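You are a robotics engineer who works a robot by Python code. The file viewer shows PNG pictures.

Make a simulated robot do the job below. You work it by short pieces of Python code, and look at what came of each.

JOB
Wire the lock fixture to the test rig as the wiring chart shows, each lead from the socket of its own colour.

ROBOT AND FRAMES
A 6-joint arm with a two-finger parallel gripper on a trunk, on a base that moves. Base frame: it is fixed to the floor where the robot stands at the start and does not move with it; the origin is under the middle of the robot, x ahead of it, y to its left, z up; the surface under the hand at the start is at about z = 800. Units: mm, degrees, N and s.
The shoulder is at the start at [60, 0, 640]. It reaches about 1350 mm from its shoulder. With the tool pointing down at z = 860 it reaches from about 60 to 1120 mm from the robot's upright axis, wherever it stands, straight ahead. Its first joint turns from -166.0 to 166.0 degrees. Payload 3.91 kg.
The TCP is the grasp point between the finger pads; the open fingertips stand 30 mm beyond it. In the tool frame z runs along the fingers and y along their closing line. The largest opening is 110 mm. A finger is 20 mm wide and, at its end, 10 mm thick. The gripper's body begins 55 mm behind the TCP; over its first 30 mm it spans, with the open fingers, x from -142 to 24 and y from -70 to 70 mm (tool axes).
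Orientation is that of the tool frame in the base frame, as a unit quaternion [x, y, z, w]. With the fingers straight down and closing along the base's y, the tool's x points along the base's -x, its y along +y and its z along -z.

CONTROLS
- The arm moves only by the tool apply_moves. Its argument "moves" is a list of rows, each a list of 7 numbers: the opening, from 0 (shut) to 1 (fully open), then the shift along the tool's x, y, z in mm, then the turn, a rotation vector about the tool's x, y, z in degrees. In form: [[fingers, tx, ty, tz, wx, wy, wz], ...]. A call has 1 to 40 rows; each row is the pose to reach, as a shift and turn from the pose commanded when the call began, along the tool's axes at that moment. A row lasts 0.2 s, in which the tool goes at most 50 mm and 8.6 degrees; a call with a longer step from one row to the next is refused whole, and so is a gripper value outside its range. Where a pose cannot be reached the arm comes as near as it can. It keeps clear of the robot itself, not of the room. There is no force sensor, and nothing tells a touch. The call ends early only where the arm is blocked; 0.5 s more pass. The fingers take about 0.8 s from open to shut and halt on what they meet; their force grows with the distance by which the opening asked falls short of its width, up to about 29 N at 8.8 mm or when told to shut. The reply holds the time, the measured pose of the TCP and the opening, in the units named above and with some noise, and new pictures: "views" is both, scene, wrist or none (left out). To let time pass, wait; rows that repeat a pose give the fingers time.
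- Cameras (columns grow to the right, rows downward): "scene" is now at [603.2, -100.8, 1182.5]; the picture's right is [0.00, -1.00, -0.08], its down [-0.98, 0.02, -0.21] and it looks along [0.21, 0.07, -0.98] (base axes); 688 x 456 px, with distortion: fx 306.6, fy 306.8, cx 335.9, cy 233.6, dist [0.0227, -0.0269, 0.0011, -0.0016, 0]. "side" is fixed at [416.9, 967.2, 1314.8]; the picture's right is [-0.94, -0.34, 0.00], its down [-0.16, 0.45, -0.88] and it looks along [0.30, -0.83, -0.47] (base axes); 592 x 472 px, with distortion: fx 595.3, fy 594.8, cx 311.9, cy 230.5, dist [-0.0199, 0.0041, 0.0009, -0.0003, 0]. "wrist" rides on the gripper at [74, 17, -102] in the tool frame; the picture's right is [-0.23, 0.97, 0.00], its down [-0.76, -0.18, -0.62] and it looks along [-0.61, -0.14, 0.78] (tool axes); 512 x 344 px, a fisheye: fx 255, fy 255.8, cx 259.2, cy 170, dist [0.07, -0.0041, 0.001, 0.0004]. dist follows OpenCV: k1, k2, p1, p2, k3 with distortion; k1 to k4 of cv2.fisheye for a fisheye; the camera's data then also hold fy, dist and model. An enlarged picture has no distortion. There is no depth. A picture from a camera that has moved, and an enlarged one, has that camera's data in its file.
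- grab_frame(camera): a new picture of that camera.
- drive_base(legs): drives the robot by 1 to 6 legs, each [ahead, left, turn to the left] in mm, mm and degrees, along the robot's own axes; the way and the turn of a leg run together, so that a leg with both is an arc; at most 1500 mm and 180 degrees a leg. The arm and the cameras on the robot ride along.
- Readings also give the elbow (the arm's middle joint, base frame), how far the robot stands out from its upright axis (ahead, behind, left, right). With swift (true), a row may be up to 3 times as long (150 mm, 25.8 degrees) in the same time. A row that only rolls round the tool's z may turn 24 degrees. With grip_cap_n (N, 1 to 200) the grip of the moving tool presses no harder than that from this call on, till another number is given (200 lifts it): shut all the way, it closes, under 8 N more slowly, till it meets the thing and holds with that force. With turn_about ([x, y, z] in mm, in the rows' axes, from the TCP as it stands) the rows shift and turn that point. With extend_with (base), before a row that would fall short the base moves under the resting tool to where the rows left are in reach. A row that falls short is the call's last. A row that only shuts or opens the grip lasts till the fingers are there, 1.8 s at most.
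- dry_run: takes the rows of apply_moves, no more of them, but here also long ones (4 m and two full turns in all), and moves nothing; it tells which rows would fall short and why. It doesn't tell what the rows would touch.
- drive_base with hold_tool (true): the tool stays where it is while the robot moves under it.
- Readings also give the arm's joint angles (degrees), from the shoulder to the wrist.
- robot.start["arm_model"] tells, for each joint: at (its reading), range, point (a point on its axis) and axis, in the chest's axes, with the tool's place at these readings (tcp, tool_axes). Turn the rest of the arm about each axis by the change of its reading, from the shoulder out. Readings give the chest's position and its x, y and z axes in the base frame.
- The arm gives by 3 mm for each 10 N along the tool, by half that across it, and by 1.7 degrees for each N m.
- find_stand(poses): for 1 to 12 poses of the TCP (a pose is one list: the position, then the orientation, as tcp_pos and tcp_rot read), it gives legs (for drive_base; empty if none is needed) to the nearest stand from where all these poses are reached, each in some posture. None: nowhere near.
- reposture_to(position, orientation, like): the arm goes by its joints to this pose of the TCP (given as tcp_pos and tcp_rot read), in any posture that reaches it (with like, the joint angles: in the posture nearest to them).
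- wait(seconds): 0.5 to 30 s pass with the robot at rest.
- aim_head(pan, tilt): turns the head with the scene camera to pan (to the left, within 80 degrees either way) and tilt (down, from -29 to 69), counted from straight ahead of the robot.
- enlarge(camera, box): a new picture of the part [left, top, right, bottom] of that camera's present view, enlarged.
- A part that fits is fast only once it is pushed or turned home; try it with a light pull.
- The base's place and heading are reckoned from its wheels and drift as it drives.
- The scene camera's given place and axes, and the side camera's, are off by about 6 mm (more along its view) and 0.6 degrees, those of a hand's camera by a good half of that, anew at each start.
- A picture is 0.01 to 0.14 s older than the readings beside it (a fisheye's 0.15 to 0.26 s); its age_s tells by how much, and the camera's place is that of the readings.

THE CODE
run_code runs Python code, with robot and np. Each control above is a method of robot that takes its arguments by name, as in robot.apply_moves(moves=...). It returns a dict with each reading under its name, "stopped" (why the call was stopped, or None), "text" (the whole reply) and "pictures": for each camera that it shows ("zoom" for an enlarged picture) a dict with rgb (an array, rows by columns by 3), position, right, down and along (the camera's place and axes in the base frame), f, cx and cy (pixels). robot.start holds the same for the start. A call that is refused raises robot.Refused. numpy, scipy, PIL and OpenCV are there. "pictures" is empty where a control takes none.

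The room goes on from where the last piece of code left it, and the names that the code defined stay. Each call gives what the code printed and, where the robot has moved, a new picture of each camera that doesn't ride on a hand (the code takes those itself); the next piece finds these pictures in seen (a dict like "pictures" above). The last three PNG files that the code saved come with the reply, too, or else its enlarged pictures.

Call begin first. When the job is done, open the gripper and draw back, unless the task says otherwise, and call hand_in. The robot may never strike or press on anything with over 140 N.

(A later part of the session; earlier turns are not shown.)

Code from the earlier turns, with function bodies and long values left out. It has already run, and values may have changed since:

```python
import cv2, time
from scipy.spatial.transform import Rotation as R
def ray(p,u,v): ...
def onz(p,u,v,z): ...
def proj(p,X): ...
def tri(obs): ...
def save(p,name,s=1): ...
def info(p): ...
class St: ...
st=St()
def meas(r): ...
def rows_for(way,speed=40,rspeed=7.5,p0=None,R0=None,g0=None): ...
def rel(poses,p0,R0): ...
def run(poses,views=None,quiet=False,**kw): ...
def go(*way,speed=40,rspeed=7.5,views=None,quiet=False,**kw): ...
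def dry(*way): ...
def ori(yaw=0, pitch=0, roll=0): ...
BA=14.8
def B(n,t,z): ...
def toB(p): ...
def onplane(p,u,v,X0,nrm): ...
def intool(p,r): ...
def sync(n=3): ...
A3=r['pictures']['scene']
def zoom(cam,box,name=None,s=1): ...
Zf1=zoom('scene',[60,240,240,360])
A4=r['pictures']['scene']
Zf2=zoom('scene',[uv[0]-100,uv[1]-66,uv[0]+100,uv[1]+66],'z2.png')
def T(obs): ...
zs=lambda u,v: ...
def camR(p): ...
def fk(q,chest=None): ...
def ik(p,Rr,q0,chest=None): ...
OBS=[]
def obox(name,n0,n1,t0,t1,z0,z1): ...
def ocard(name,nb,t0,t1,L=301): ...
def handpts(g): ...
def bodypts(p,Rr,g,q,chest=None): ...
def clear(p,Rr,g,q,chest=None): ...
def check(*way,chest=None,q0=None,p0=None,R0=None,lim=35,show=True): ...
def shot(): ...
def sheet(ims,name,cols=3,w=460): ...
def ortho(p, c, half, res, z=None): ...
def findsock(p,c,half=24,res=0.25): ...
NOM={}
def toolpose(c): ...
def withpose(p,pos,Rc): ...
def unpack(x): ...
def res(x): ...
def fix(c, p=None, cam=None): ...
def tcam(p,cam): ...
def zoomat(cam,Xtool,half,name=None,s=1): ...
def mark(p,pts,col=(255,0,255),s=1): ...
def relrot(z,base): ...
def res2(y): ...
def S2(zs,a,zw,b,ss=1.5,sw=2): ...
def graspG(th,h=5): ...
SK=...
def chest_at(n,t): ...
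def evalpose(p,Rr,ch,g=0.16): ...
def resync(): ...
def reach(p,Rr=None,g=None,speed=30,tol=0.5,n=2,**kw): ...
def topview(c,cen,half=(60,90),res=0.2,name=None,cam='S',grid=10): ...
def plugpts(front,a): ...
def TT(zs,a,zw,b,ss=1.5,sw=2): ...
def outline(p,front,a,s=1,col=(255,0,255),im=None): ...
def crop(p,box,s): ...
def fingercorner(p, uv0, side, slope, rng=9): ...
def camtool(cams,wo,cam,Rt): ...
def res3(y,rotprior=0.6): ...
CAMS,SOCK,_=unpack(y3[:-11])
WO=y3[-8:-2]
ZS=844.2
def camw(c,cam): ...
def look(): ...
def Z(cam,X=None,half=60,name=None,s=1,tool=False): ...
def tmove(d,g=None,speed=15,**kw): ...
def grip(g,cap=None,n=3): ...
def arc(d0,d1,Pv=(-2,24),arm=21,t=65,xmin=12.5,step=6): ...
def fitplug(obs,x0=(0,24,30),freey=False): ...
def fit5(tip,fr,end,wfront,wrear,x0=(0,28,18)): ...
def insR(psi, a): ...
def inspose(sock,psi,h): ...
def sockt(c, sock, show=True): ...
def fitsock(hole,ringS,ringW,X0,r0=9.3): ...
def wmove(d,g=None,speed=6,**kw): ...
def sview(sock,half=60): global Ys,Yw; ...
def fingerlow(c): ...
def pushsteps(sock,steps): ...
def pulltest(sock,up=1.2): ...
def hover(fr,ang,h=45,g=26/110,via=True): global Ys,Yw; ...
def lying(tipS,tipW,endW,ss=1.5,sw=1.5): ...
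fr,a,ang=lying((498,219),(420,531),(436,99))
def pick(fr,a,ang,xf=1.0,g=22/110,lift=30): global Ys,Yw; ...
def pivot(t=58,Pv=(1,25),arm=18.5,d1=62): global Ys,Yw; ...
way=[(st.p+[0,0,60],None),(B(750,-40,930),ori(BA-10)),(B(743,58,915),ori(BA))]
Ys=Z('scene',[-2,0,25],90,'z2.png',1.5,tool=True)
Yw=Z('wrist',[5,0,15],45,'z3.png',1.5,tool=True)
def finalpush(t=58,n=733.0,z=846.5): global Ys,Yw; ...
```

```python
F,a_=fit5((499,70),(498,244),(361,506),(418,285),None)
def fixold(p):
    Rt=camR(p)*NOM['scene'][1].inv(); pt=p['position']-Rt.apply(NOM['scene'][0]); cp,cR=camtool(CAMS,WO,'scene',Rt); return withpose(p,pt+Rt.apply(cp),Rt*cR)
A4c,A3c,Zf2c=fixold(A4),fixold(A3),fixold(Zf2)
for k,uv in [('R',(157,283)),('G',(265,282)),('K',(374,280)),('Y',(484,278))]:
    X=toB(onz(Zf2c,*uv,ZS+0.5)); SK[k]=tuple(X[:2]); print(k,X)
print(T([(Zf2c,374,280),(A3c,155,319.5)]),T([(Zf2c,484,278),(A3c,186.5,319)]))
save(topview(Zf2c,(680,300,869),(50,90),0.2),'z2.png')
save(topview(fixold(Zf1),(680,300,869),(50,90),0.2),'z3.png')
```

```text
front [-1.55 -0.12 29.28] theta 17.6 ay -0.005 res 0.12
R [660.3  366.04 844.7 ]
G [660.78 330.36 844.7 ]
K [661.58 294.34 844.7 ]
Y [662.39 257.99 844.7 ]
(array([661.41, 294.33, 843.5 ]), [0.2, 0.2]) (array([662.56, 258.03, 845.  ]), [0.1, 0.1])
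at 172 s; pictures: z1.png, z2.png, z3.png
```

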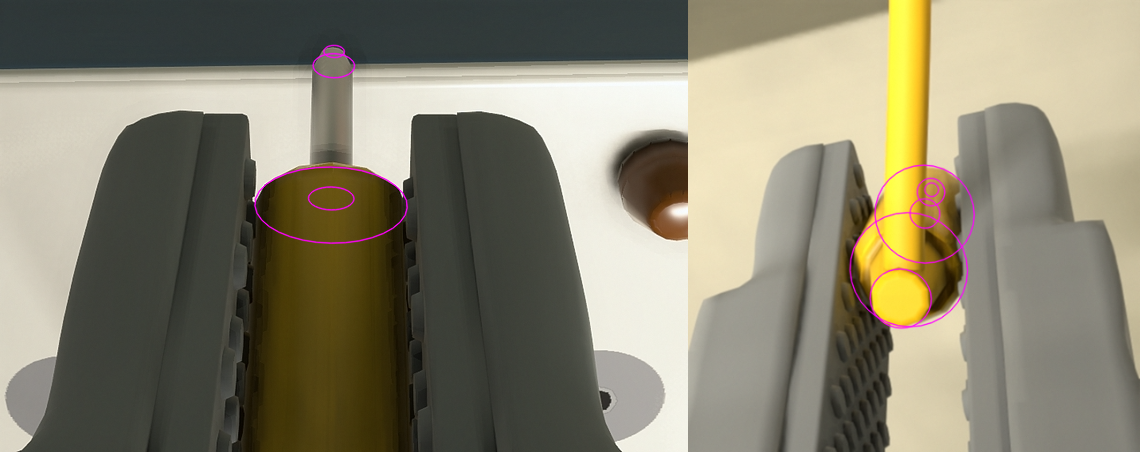

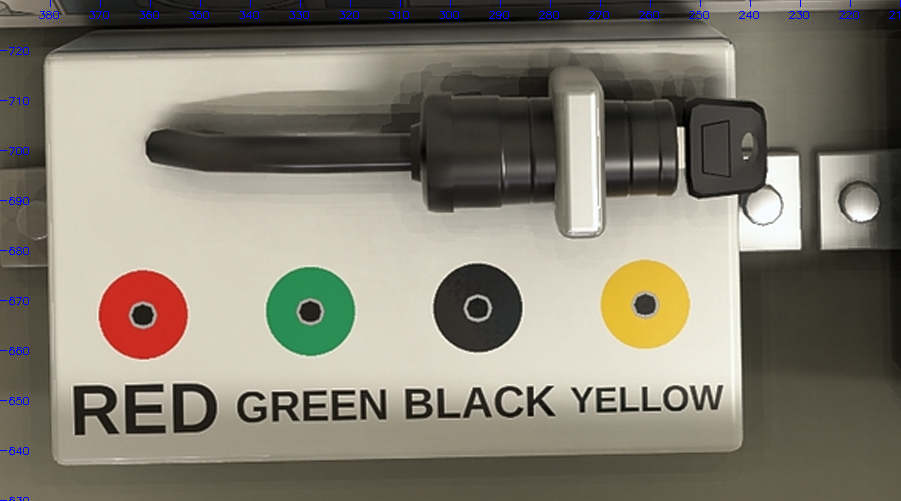

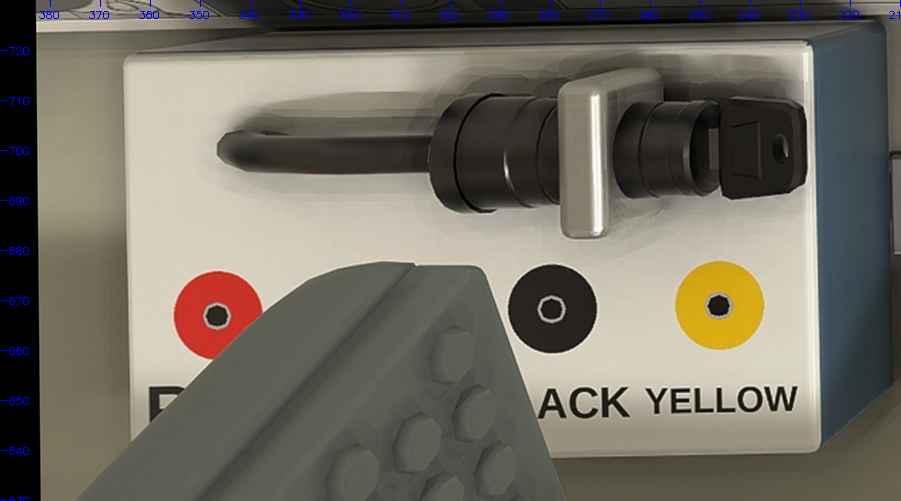

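```python
OBS[:]=[o for o in OBS if o[0] not in ('lock','tail','rig','fixture','lamps')]
obox('rig',635,722.5,-33,187,800,844); obox('lamps',701,714,-14,23,844,854); obox('fixture',631,717,238,386,800,844)
obox('bracket',682.5,716,269,278,844,871); obox('cyl',686,710,278,307,844,869); obox('cyl2',688,708,255,269,846,867); obox('key',688,708,236,255,853,861); obox('tail',694,703,307,366,844,862)
def addplug(k): obox('plug'+k,SK[k][0]-6,SK[k][0]+6,SK[k][1]-6,SK[k][1]+6,844,882)
addplug('STOP')
_hp=handpts
def handpts(g):
    H,names=_hp(g); keep=[i for i,n in enumerate(names) if n!='finger']; P=[tuple(H[i]) for i in keep]; N=[names[i] for i in keep]; w=max(110*g,11)/2
    for s in (1,-1):
        for x in (-10,-5,0,5,10):
            for z in (29.6,24,18,12,6,5,0,-6,-12,-25,-40,-55):
                th=9 if z>25 else 10.5 if z>5 else 15.5 if z>-15 else 20
                P+=[(x,s*w,z,0),(x,s*(w+th),z,0)]; N+=['finger']*2
    return np.array(P,float),N
def scan(sk,psis,g=17/110,h=-9):
    for psi in psis:
        p,Rr=inspose(SK[sk],psi,h); ch=(np.array(st.last['chest position']),R.from_matrix(np.array(st.last['chest axes']).T))
        q,e,cl=evalpose(p,Rr,ch,g); print(psi,[(k[0]+'-'+k[1],round(d)) for k,d in sorted(cl.items(),key=lambda a:a[1]) if d<30 and k not in (('finger','rig'),('finger','fixture'))])
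scan('Y',(-90,-75,-60,-50,-40,40,50,60,75,90))
```

```text
-90 [('finger-bracket', 2), ('head-plugSTOP', 3), ('finger-key', 7), ('finger-cyl2', 7), ('finger-cyl', 11), ('forearm-chart', 18)]
-75 [('finger-bracket', 3), ('finger-key', 4), ('head-plugSTOP', 4), ('finger-cyl2', 5), ('finger-cyl', 10), ('forearm-chart', 24)]
-60 [('finger-cyl2', 2), ('finger-bracket', 3), ('finger-key', 3), ('finger-cyl', 10), ('head-plugSTOP', 18), ('forearm-chart', 28)]
-50 [('finger-bracket', 2), ('finger-cyl2', 2), ('finger-key', 6), ('finger-cyl', 9), ('head-igncard', 24)]
-40 [('finger-bracket', 0), ('finger-cyl2', 3), ('finger-cyl', 8), ('finger-key', 10), ('head-igncard', 12)]
40 [('finger-cyl2', 3), ('finger-key', 4), ('finger-bracket', 8), ('head-igncard', 12), ('finger-cyl', 17), ('head-cyl', 21), ('head-tail', 28), ('head-bracket', 29)]
50 [('finger-cyl2', 2), ('finger-key', 3), ('finger-bracket', 6), ('finger-cyl', 15), ('head-cyl', 20), ('head-igncard', 23), ('head-tail', 24)]
60 [('finger-cyl2', 2), ('finger-key', 5), ('finger-bracket', 5), ('finger-cyl', 14), ('head-cyl', 23), ('head-tail', 23), ('forearm-chart', 29)]
75 [('finger-bracket', 1), ('finger-cyl2', 3), ('finger-key', 7), ('finger-cyl', 10), ('head-tail', 23), ('forearm-chart', 24), ('head-cyl', 29)]
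90 [('finger-bracket', -1), ('finger-cyl2', 4), ('finger-cyl', 5), ('finger-key', 7), ('forearm-chart', 19), ('head-tail', 29)]
at 172 s; pictures: none, as the robot has not moved
```

```python
def approach(sk,psi,via,h=20):
    global Ys,Yw,X
    p1,R1=inspose(SK[sk],psi,70); p2,_=inspose(SK[sk],psi,h)
    way=list(via)+[(p1,R1)]; w,_=check(*way,(p2,R1)); assert min([d for k,d in w.items() if k[0]!='finger']+[99])>8
    go(*way,speed=15,rspeed=5,quiet=True); resync(); c=reach(p2,R1,speed=10,n=1)
    X=B(*SK[sk],ZS+0.6); Ys=Z('scene',X+[0,0,12],80); Yw=Z('wrist',X,45)
    save(outline(Ys['tool'],st.F,st.a,1.5),'z2.png'); save(outline(Yw['tool'],st.F,st.a,1.5),'z3.png')
approach('Y',50,[(B(700,70,990),ori(BA)),(B(670,200,990),ori(BA+35,-8))])
```

```text
clear [('finger-cyl2', 13), ('finger-bracket', 14), ('finger-key', 17), ('finger-cyl', 23), ('finger-fixture', 31)] jmargin [123.  89.  52. 157.  19. 149.] ikerr 0.0 qend [-41.  14.   0.  92.  -7.  91. -22.] min|pitch| 76.0
at [665.96 263.12 906.01] err [-1.2  -0.5  -0.57] grip 11.3
at 180 s; pictures: scene, side, z2.png, z3.png
```

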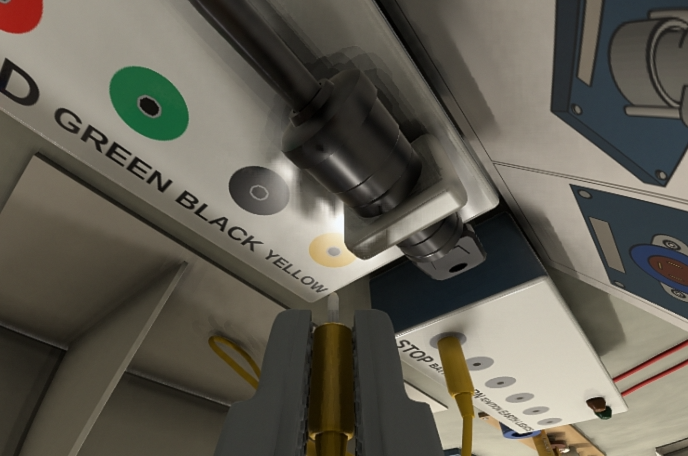

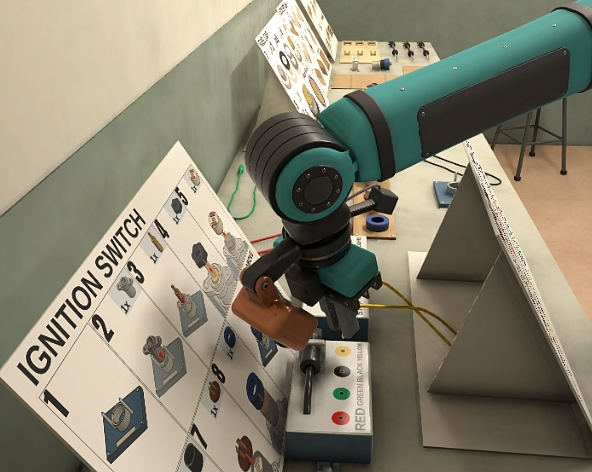

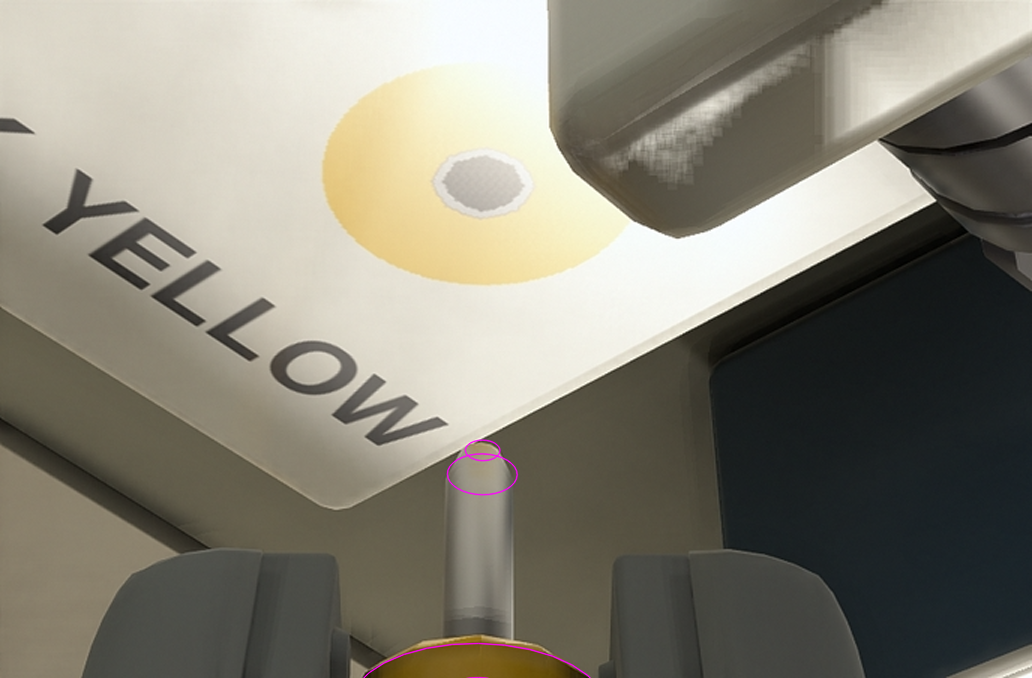

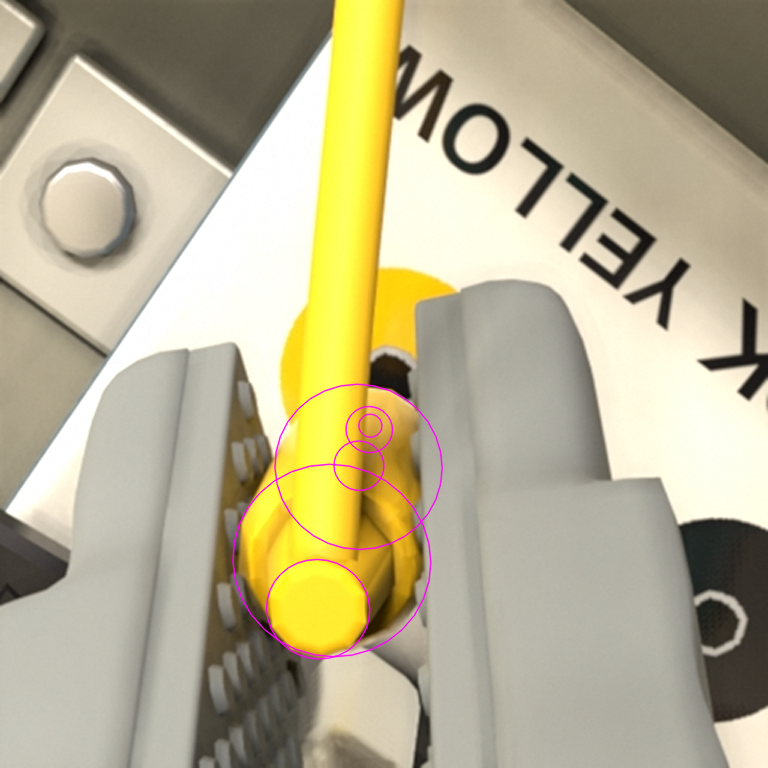

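```python
d=fitsock((483,183),[(322,172),(483,285),(380,253)],[(281,368),(300,313),(390,268),(450,286)],X,9.45)
wmove(d+[0,0,2]); X=sview(SK['Y'])
```

```text
socket [661.1  257.64 844.27] r 9.24 res [-0.7 -0.4 -0.7  1.2  0.4  1.4  0.7 -1.9 -0.8 -0.8 -0.3  1.4] 
tip->socket (bench) [ -0.28   0.08 -19.33]
tip (nominal grasp) [661.64 258.45 846.63] grip 11.3
at 182 s; pictures: scene, side, z2.png, z3.png
```

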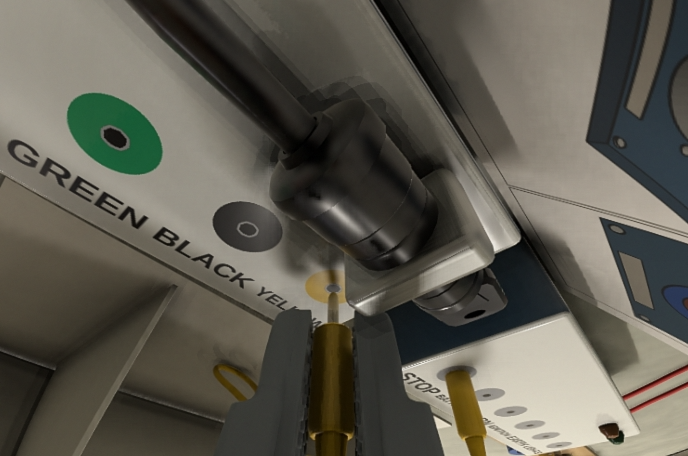

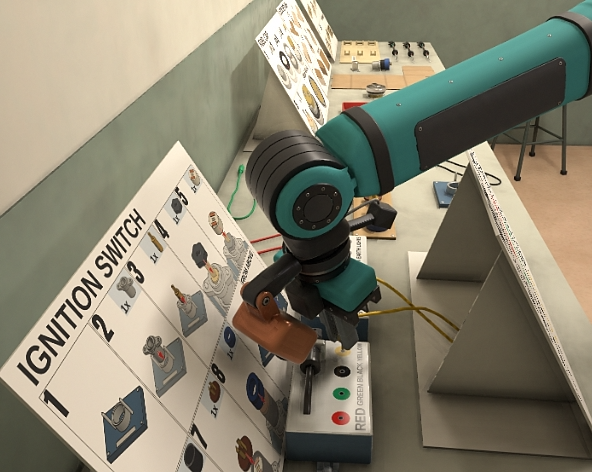

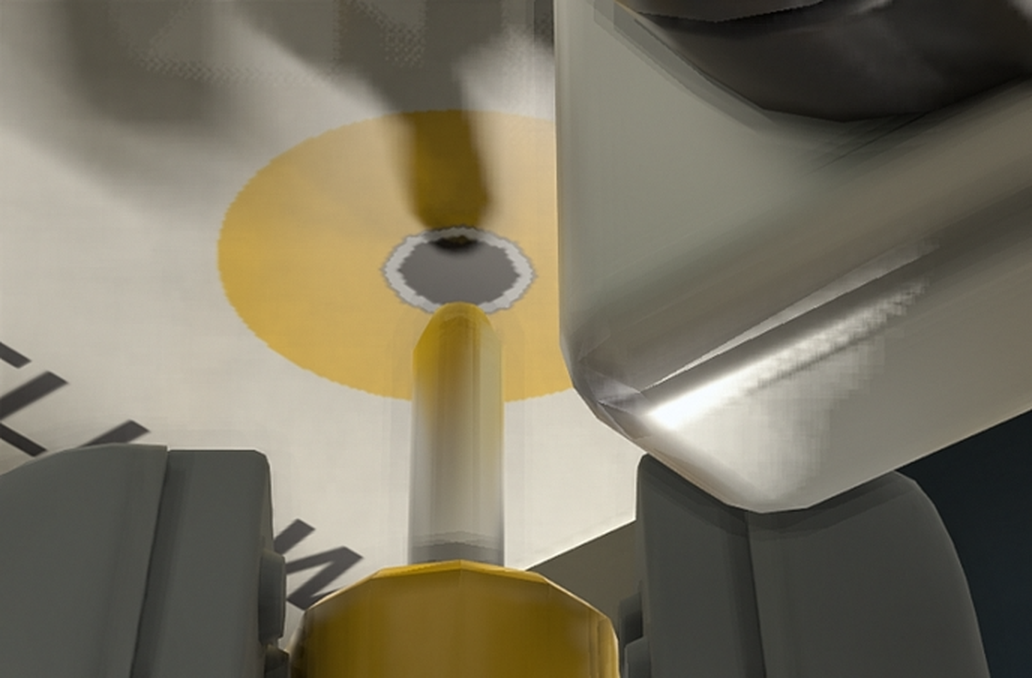

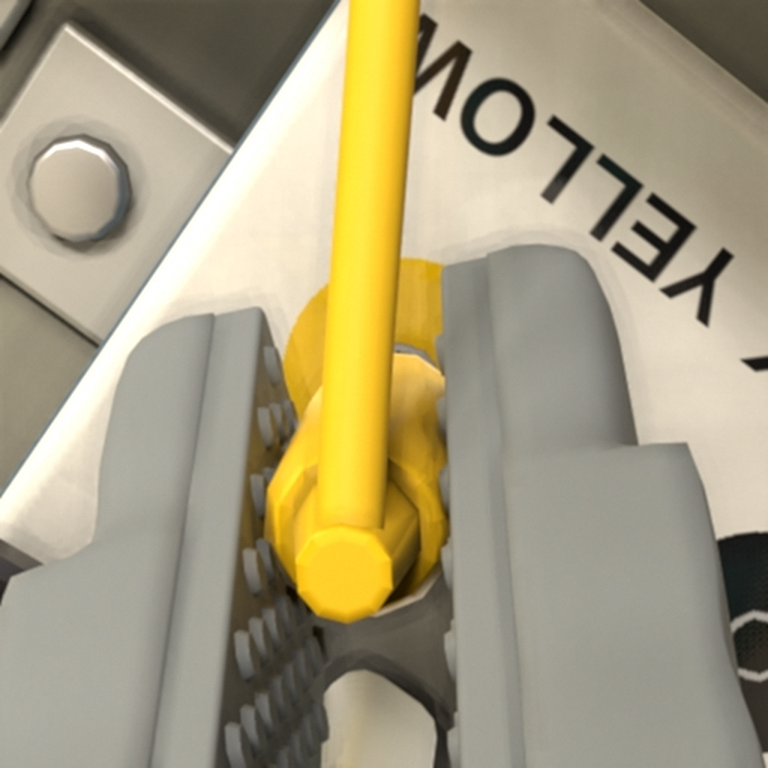

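```python
d=fitsock((459,271),[(218,247),(440,110),(340,381)],[(284,370),(305,307),(405,258),(440,263)],X,9.35)
print(proj(Ys['tool'],st.F+14*st.a)*1.5)
wmove(d*[1,1,0]+[0,0,-1],speed=2); wmove([0,0,-5],speed=1.5); X=sview(SK['Y']); print('cmd-true',toB(st.p-st.c['tp']),'finger gap',fingerlow(st.c))
```

```text
socket [661.2  258.34 844.22] r 9.38 res [ 0.1 -0.5 -1.6  1.2  1.1  0.5  1.4 -0.8 -1.2 -0.7 -0.   1. ] 
tip->socket (bench) [-0.44 -0.11 -2.4 ]
[462.4  311.53]
tip (nominal grasp) [661.79 257.67 841.8 ] grip 11.3
cmd-true [-0.99 -0.21 -1.54] finger gap 8.26943448651141
at 184 s; pictures: scene, side, z2.png, z3.png
```

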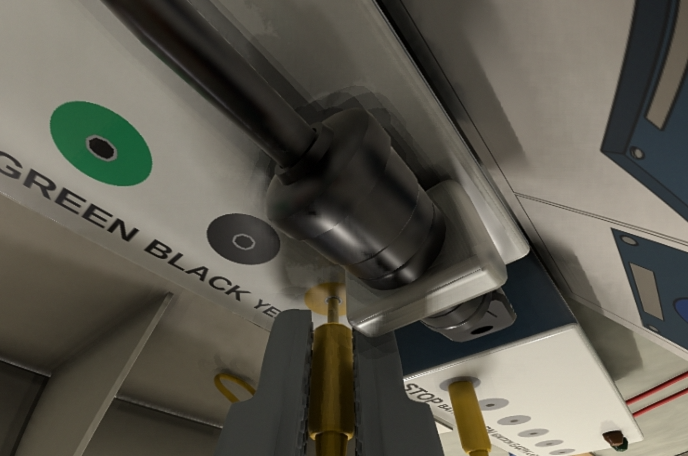

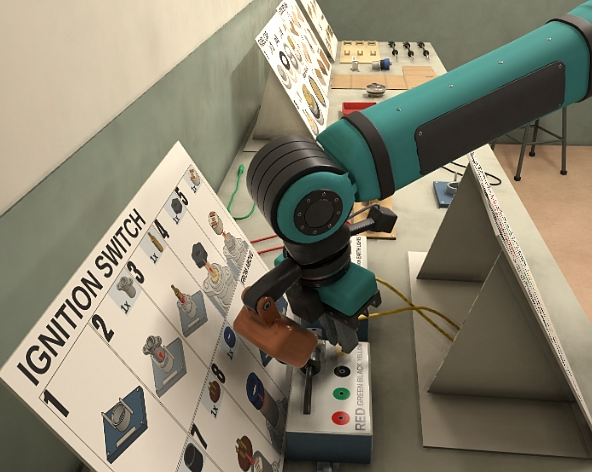

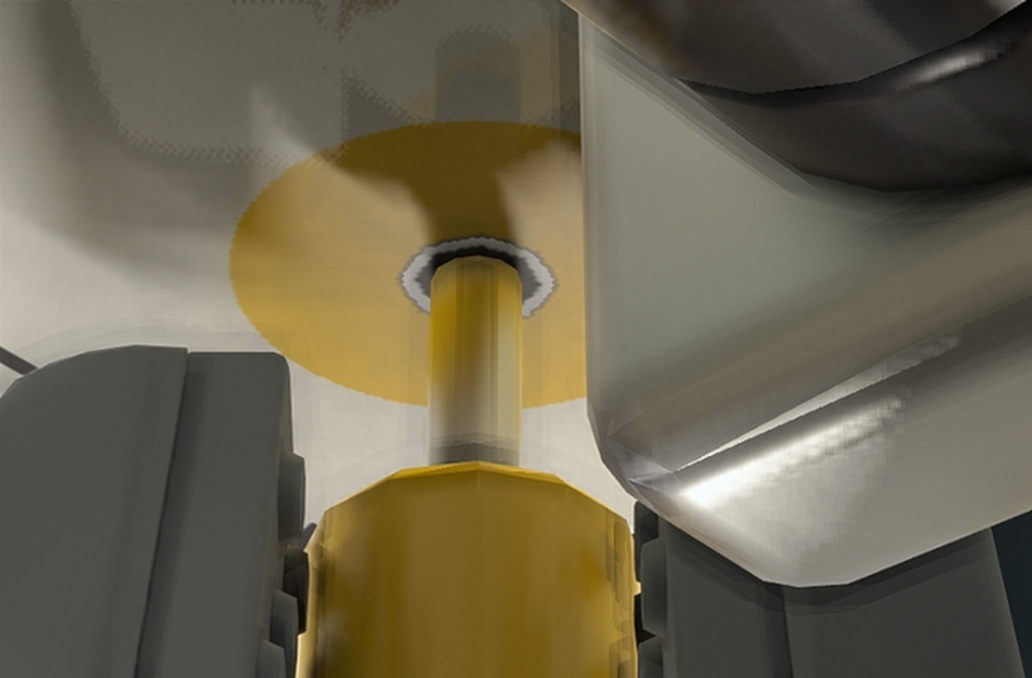

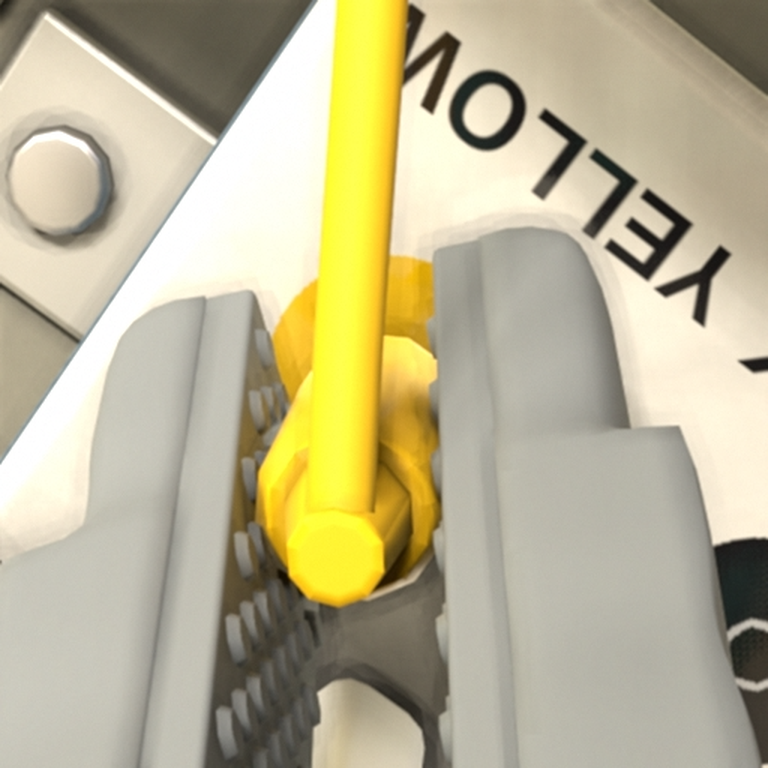

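```python
def deeper(sock,dz=6.5,up=9):
    wmove([0,0,-dz],speed=1.5,grip_cap_n=29); c=look(); print('cmd-true',toB(st.p-c['tp']),'finger gap %.1f'%fingerlow(c)); z0=Z('scene',B(sock[0],sock[1],ZS+3),50)
    return z0
def regrasp(sock,z0,up=9):
    grip(15.5/110,n=2); wmove([0,0,up],speed=4); c=look(); z1=Z('scene',B(sock[0],sock[1],ZS+3),50)
    grip(0,29,5); c=look(); z2=Z('scene',B(sock[0],sock[1],ZS+3),50); print('cmd-true',toB(st.p-c['tp']),'finger gap %.1f'%fingerlow(c))
    sheet([z0['rgb'],z1['rgb'],z2['rgb']],'z2.png',3,450)
z0=deeper(SK['Y'],6.5); save(z0,'z1.png')
```

```text
cmd-true [-0.72 -0.55 -2.89] finger gap 3.1
at 186 s; pictures: scene, side, z1.png
```

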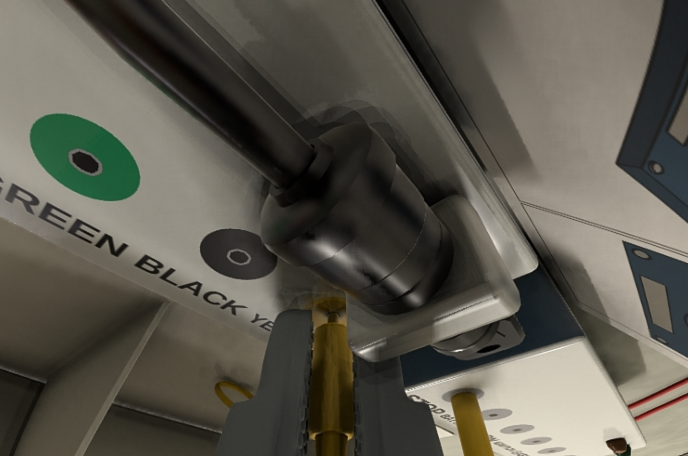

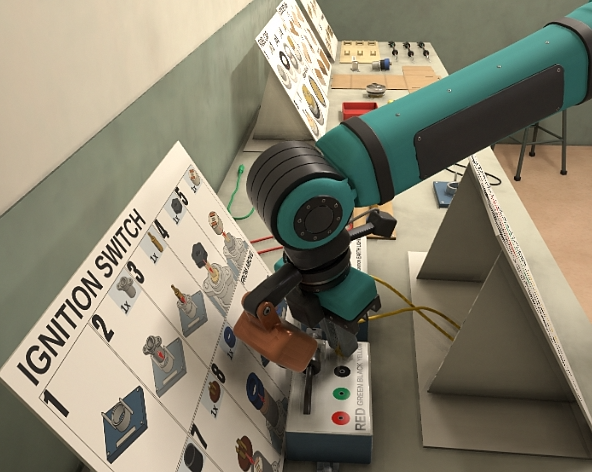

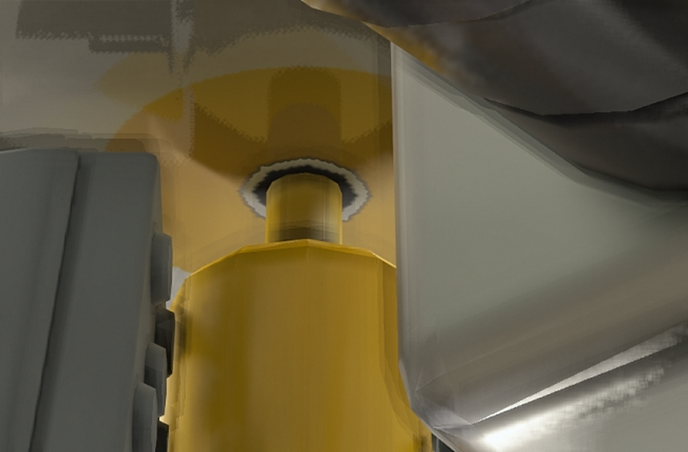

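```python
wmove([0,0,2],speed=2); regrasp(SK['Y'],z0,8)
pushsteps(SK['Y'],[5,3,2,1.5])
```

```text
grip 15.6
grip 10.6
cmd-true [-1.05 -0.35 -0.26] finger gap 10.5
step 5 cmd-true [-1.25 -0.26 -3.95] finger gap 9.2 10.6
step 3 cmd-true [-1.4  -0.71 -3.37] finger gap 5.6 10.6
step 2 cmd-true [-1.25 -0.97 -4.12] finger gap 4.3 10.6
step 1.5 cmd-true [-1.26 -1.   -5.6 ] finger gap 4.3 10.6
at 195 s; pictures: scene, side, z2.png, z1.png
```

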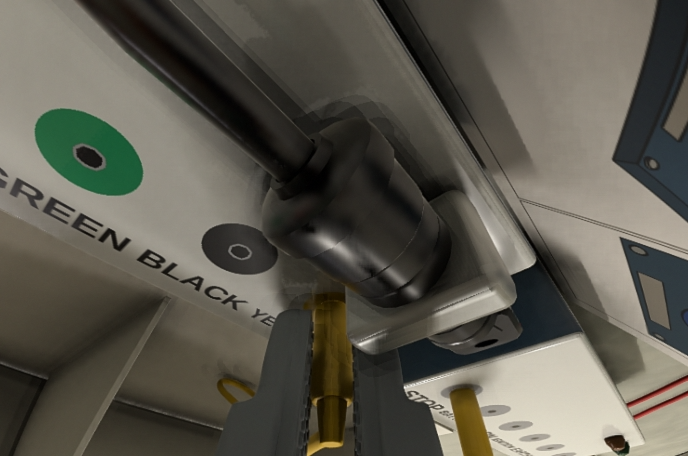

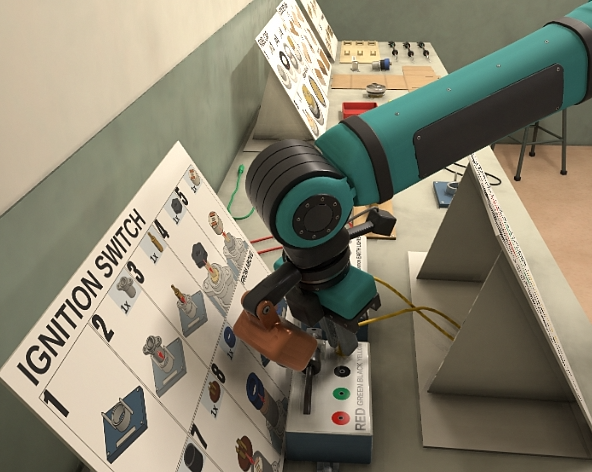

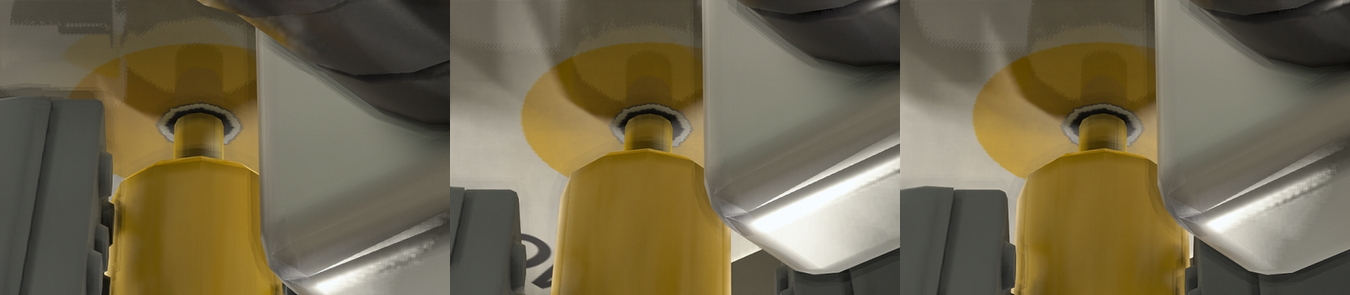

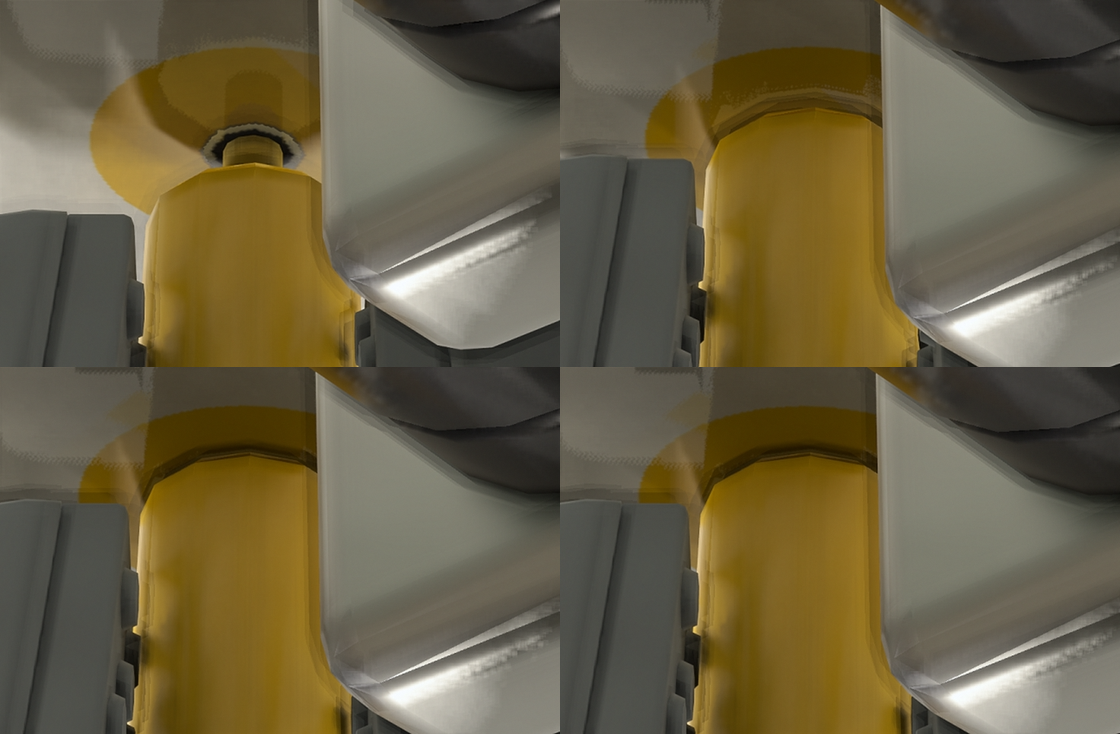

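```python
def pulltest(sock,up=1.2,g=16/110):
    c=look(); dz=(c['tp']-st.p)[2]; z0=Z('scene',B(sock[0],sock[1],ZS+3),50); g0=fingerlow(c)
    wmove([0,0,dz+up],speed=2); c=look(); z1=Z('scene',B(sock[0],sock[1],ZS+3),50)
    print('pull: cmd-true',toB(st.p-c['tp']),'finger gap %.1f -> %.1f'%(g0,fingerlow(c)))
    wmove([0,0,-up-4],speed=2); wmove([0,0,4],speed=3)
    grip(g,n=2); c=look(); z2=Z('scene',B(sock[0],sock[1],ZS+3),50)
    sheet([z0['rgb'],z1['rgb'],z2['rgb']],'z1.png',3,450)
pulltest(SK['Y'])
p0=st.p.copy()
way=[(p0+[0,0,22],None,None,5),(p0+[0,0,50]+st.R.apply([0,0,-10]),None,None,8),(p0+[0,0,110]+st.R.apply([0,0,-10]),None),(B(690,120,1030),ori(BA+10,10))]
check(*way); go(*way,speed=15,rspeed=5); c=resync(); save(c['W'],'w.png',2)
```

```text
pull: cmd-true [-0.96 -0.53  1.05] finger gap 4.3 -> 4.5
grip 15.7
clear [('finger-cyl2', 6), ('finger-key', 7), ('finger-fixture', 9), ('finger-bracket', 9), ('finger-cyl', 18), ('head-cyl', 26), ('head-igncard', 29), ('head-tail', 31), ('forearm-chart', 34)] jmargin [122.  85.  53. 157.  15. 148.] ikerr 0.0 qend [-27.   1.   0.  93.  -0.  75.   2.] min|pitch| 75.0
t 205.2 pos [ 636.4  292.5 1031.3] err [-0.05  0.22  1.3 ] rot err [ 0.07 -0.09 -0.21] grip 15.7 j [-27.0, 1.1, 0.0, 93.3, -0.4, 75.4, 2.6]
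at 206 s; pictures: scene, side, z1.png, w.png
```

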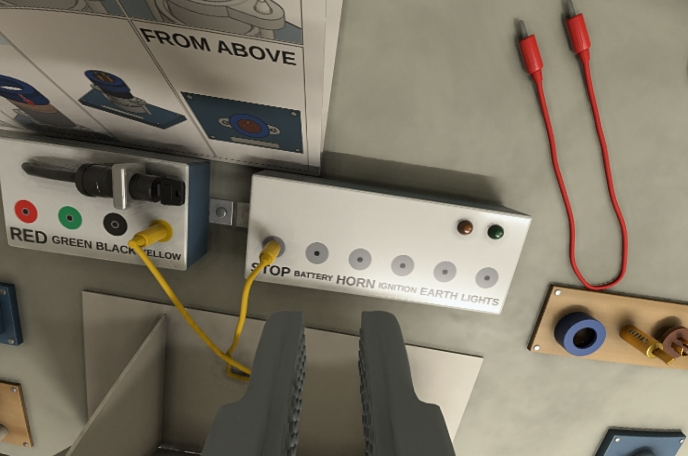

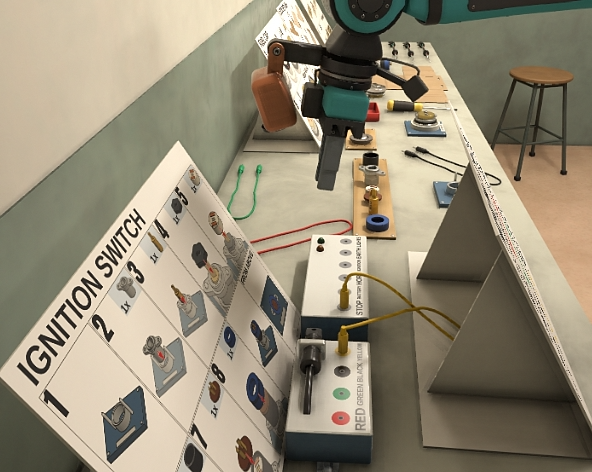

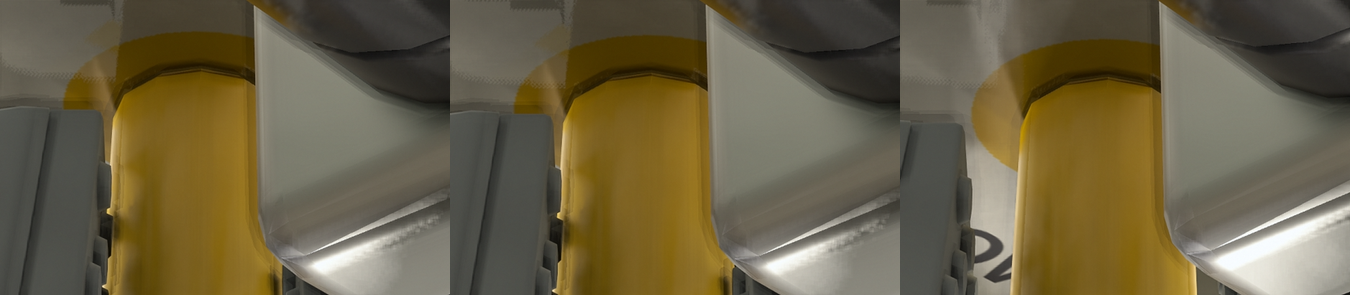

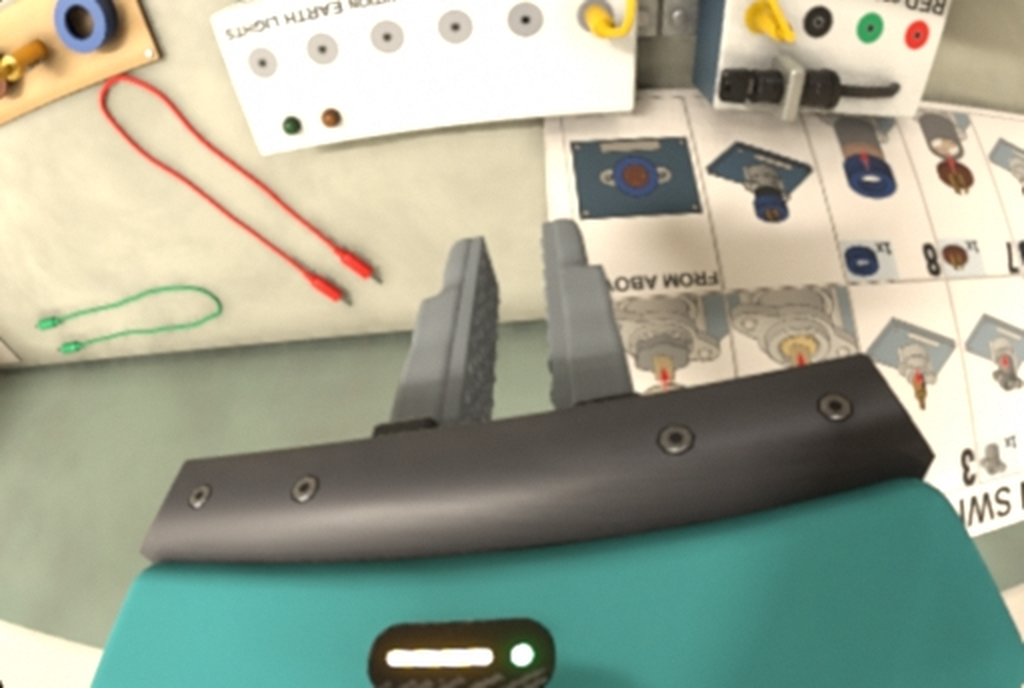

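```python
addplug('Y')
tip=onz(c['S'],519,19,806); end=onz(c['S'],538,80,806); a=(tip-end)/np.linalg.norm(tip-end); fr=tip-13.8*a; ang=np.degrees(np.arctan2(*toB(a)[[1,0]])); print(toB(fr),ang)
print('wall',[toB(onz(fixold(A3),u,v,800.3)) for u,v in [(400,97),(560,95)]])
def tiltpose(fr,ang,tilt,Ft):
    Rg=ori(BA+ang,tilt); return fr-Rg.apply(Ft),Rg
for tilt in (20,25,30):
    t_=np.radians(tilt); aT=np.array([-np.cos(t_),0,np.sin(t_)]); Ft=np.array([9.7,0,29.6-5.2/np.cos(t_)])+10*aT
    p,Rg=tiltpose(fr,ang,tilt,Ft); print(tilt,Ft); check((p+[0,0,100],Rg,22/110),(p,Rg),lim=40)
```

```text
[859.42  -3.8  806.  ] 36.38986222227287
wall [array([935.95,   8.32, 800.3 ]), array([ 940.41, -198.44,  800.3 ])]
20 [ 0.3   0.   27.49]
clear [('finger-bench', 1), ('head-wall', 10), ('forearm-chart', 17), ('body-wall', 33)] jmargin [138.  86.  51. 148.  41. 125.] ikerr 0.0 qend [-12.  17.   0.  96.  16.  52. -47.] min|pitch| 52.0
25 [ 0.64  0.   28.09]
clear [('finger-bench', 1), ('forearm-chart', 11), ('head-wall', 20), ('body-wall', 39)] jmargin [138.  86.  49. 143.  42. 120.] ikerr 0.0 qend [-11.  16.   0.  98.  21.  48. -52.] min|pitch| 48.0
30 [ 1.04  0.   28.6 ]
clear [('finger-bench', 1), ('forearm-chart', 3), ('head-wall', 29)] jmargin [139.  86.  46. 136.  42. 114.] ikerr 0.0 qend [-10.  15.   0. 101.  28.  45. -58.] min|pitch| 45.0
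at 206 s; pictures: none, as the robot has not moved
```

```python
OBS[:]=[o for o in OBS if o[0]!='wall']; obox('wall',935,1100,-2500,900,0,2500)
tilt=20; t_=np.radians(tilt); aT=np.array([-np.cos(t_),0,np.sin(t_)]); Ft=np.array([9.7,0,29.6-5.3/np.cos(t_)])+10*aT
p,Rg=tiltpose(fr,ang,tilt,Ft)
way=[(B(790,-20,1000),Rg,24/110),(p+[0,0,90]-10*a,Rg),(p+[0,0,35]-5*a,Rg)]
check(*way); go(*way,speed=20); c=resync()
Ys=Z('scene',fr-8*a,100,'z2.png',1.5); Yw=Z('wrist',fr-8*a,60,'z3.png',1.5)
```

```text
clear [('head-wall', 19), ('forearm-chart', 34)] jmargin [139.  86.  53. 149.  41. 126.] ikerr 0.0 qend [-12.  15.   0.  94.  15.  56. -46.] min|pitch| 56.0
t 209.6 pos [821.9 206.  863.7] err [-1.15  1.11 -3.13] rot err [ 0.02  0.23 -0.05] grip 23.8 j [-11.9, 15.0, 0.0, 94.4, 15.3, 55.7, -46.3]
at 210 s; pictures: scene, side, z2.png, z3.png
```

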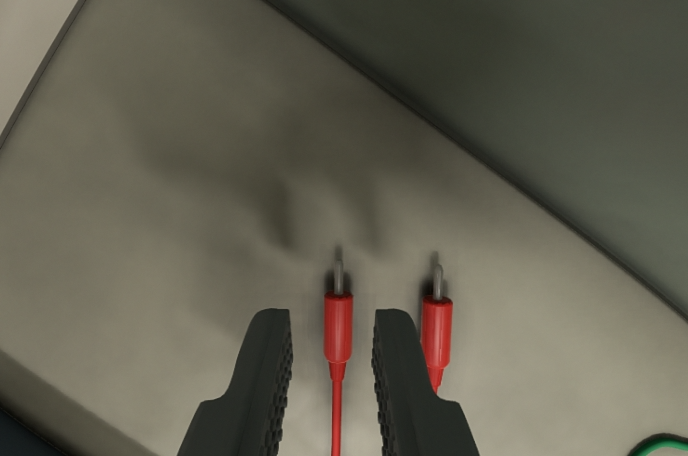

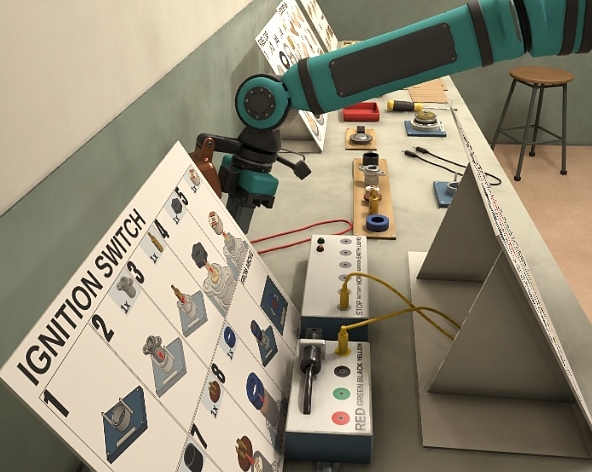

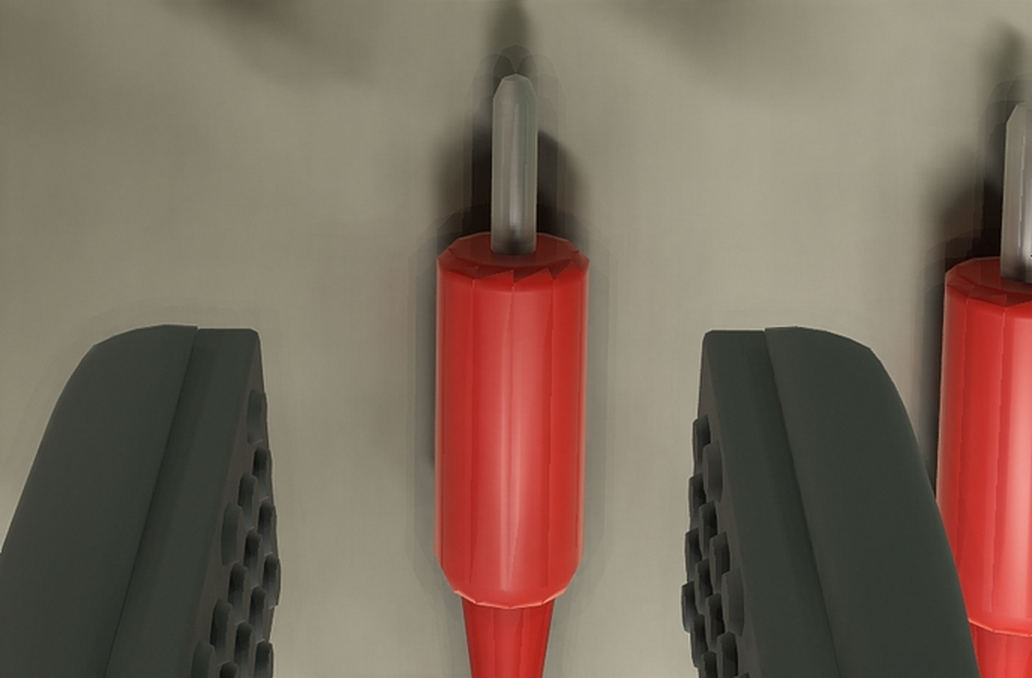

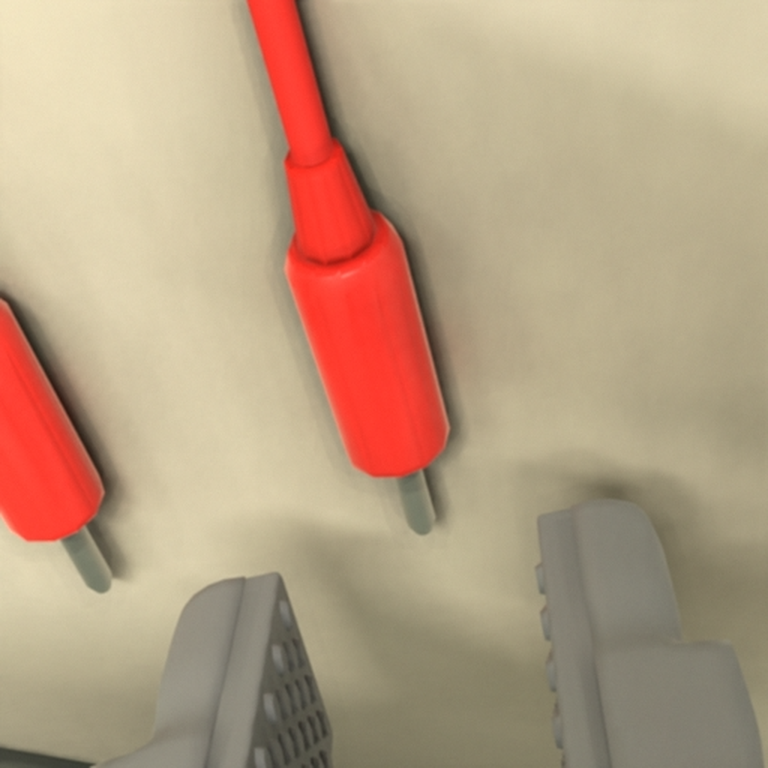

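```python
fr,a,ang=lying((514,78),(423,527),(314,151))
def pickt(fr,a,ang,tilt,chord=10,g=22/110,lift=30):
    global Ys,Yw
    t_=np.radians(tilt); aT=np.array([-np.cos(t_),0,np.sin(t_)]); Ft=np.array([9.7,0,29.6-5.3/np.cos(t_)])+chord*aT
    p,Rg=tiltpose(fr,ang,tilt,Ft); check((p,Rg,g))
    go((p+[0,0,14],Rg,g),speed=10,quiet=True); resync(); go((p,Rg),speed=5); grip(0,10,6)
    wmove([0,0,lift],speed=8); c=resync(); print(c['w'],Ft)
    Ys=Z('scene',[-2,0,27],80,tool=True); Yw=Z('wrist',[5,0,25],55,tool=True)
    A_=outline(Ys['tool'],Ft,aT,1); B_=cv2.resize(outline(Yw['tool'],Ft,aT,1),(452,452)); save(np.hstack([A_,B_]),'z1.png')
pickt(fr,a,ang,20,10.5)
```

```text
tip [869.96   2.95 804.93] [0.1, 0.1] len 49.8 ang 35.4
clear [('finger-bench', 0), ('forearm-chart', 16), ('head-wall', 16)] jmargin [152. 100.  51. 148.  61. 126.] ikerr 0.0 qend [-12.  16.   0.  96.  16.  52. -46.] min|pitch| 52.0
t 212.9 pos [826.7 207.7 831.9] err [1.33 0.57 1.14] rot err [ 0.22 -0.13  0.11] grip 22.4 j [-12.0, 16.3, 0.0, 96.3, 15.8, 52.2, -46.4]
grip 10.7
10.7 [-0.17  0.   27.55]
at 217 s; pictures: scene, side, z1.png
```

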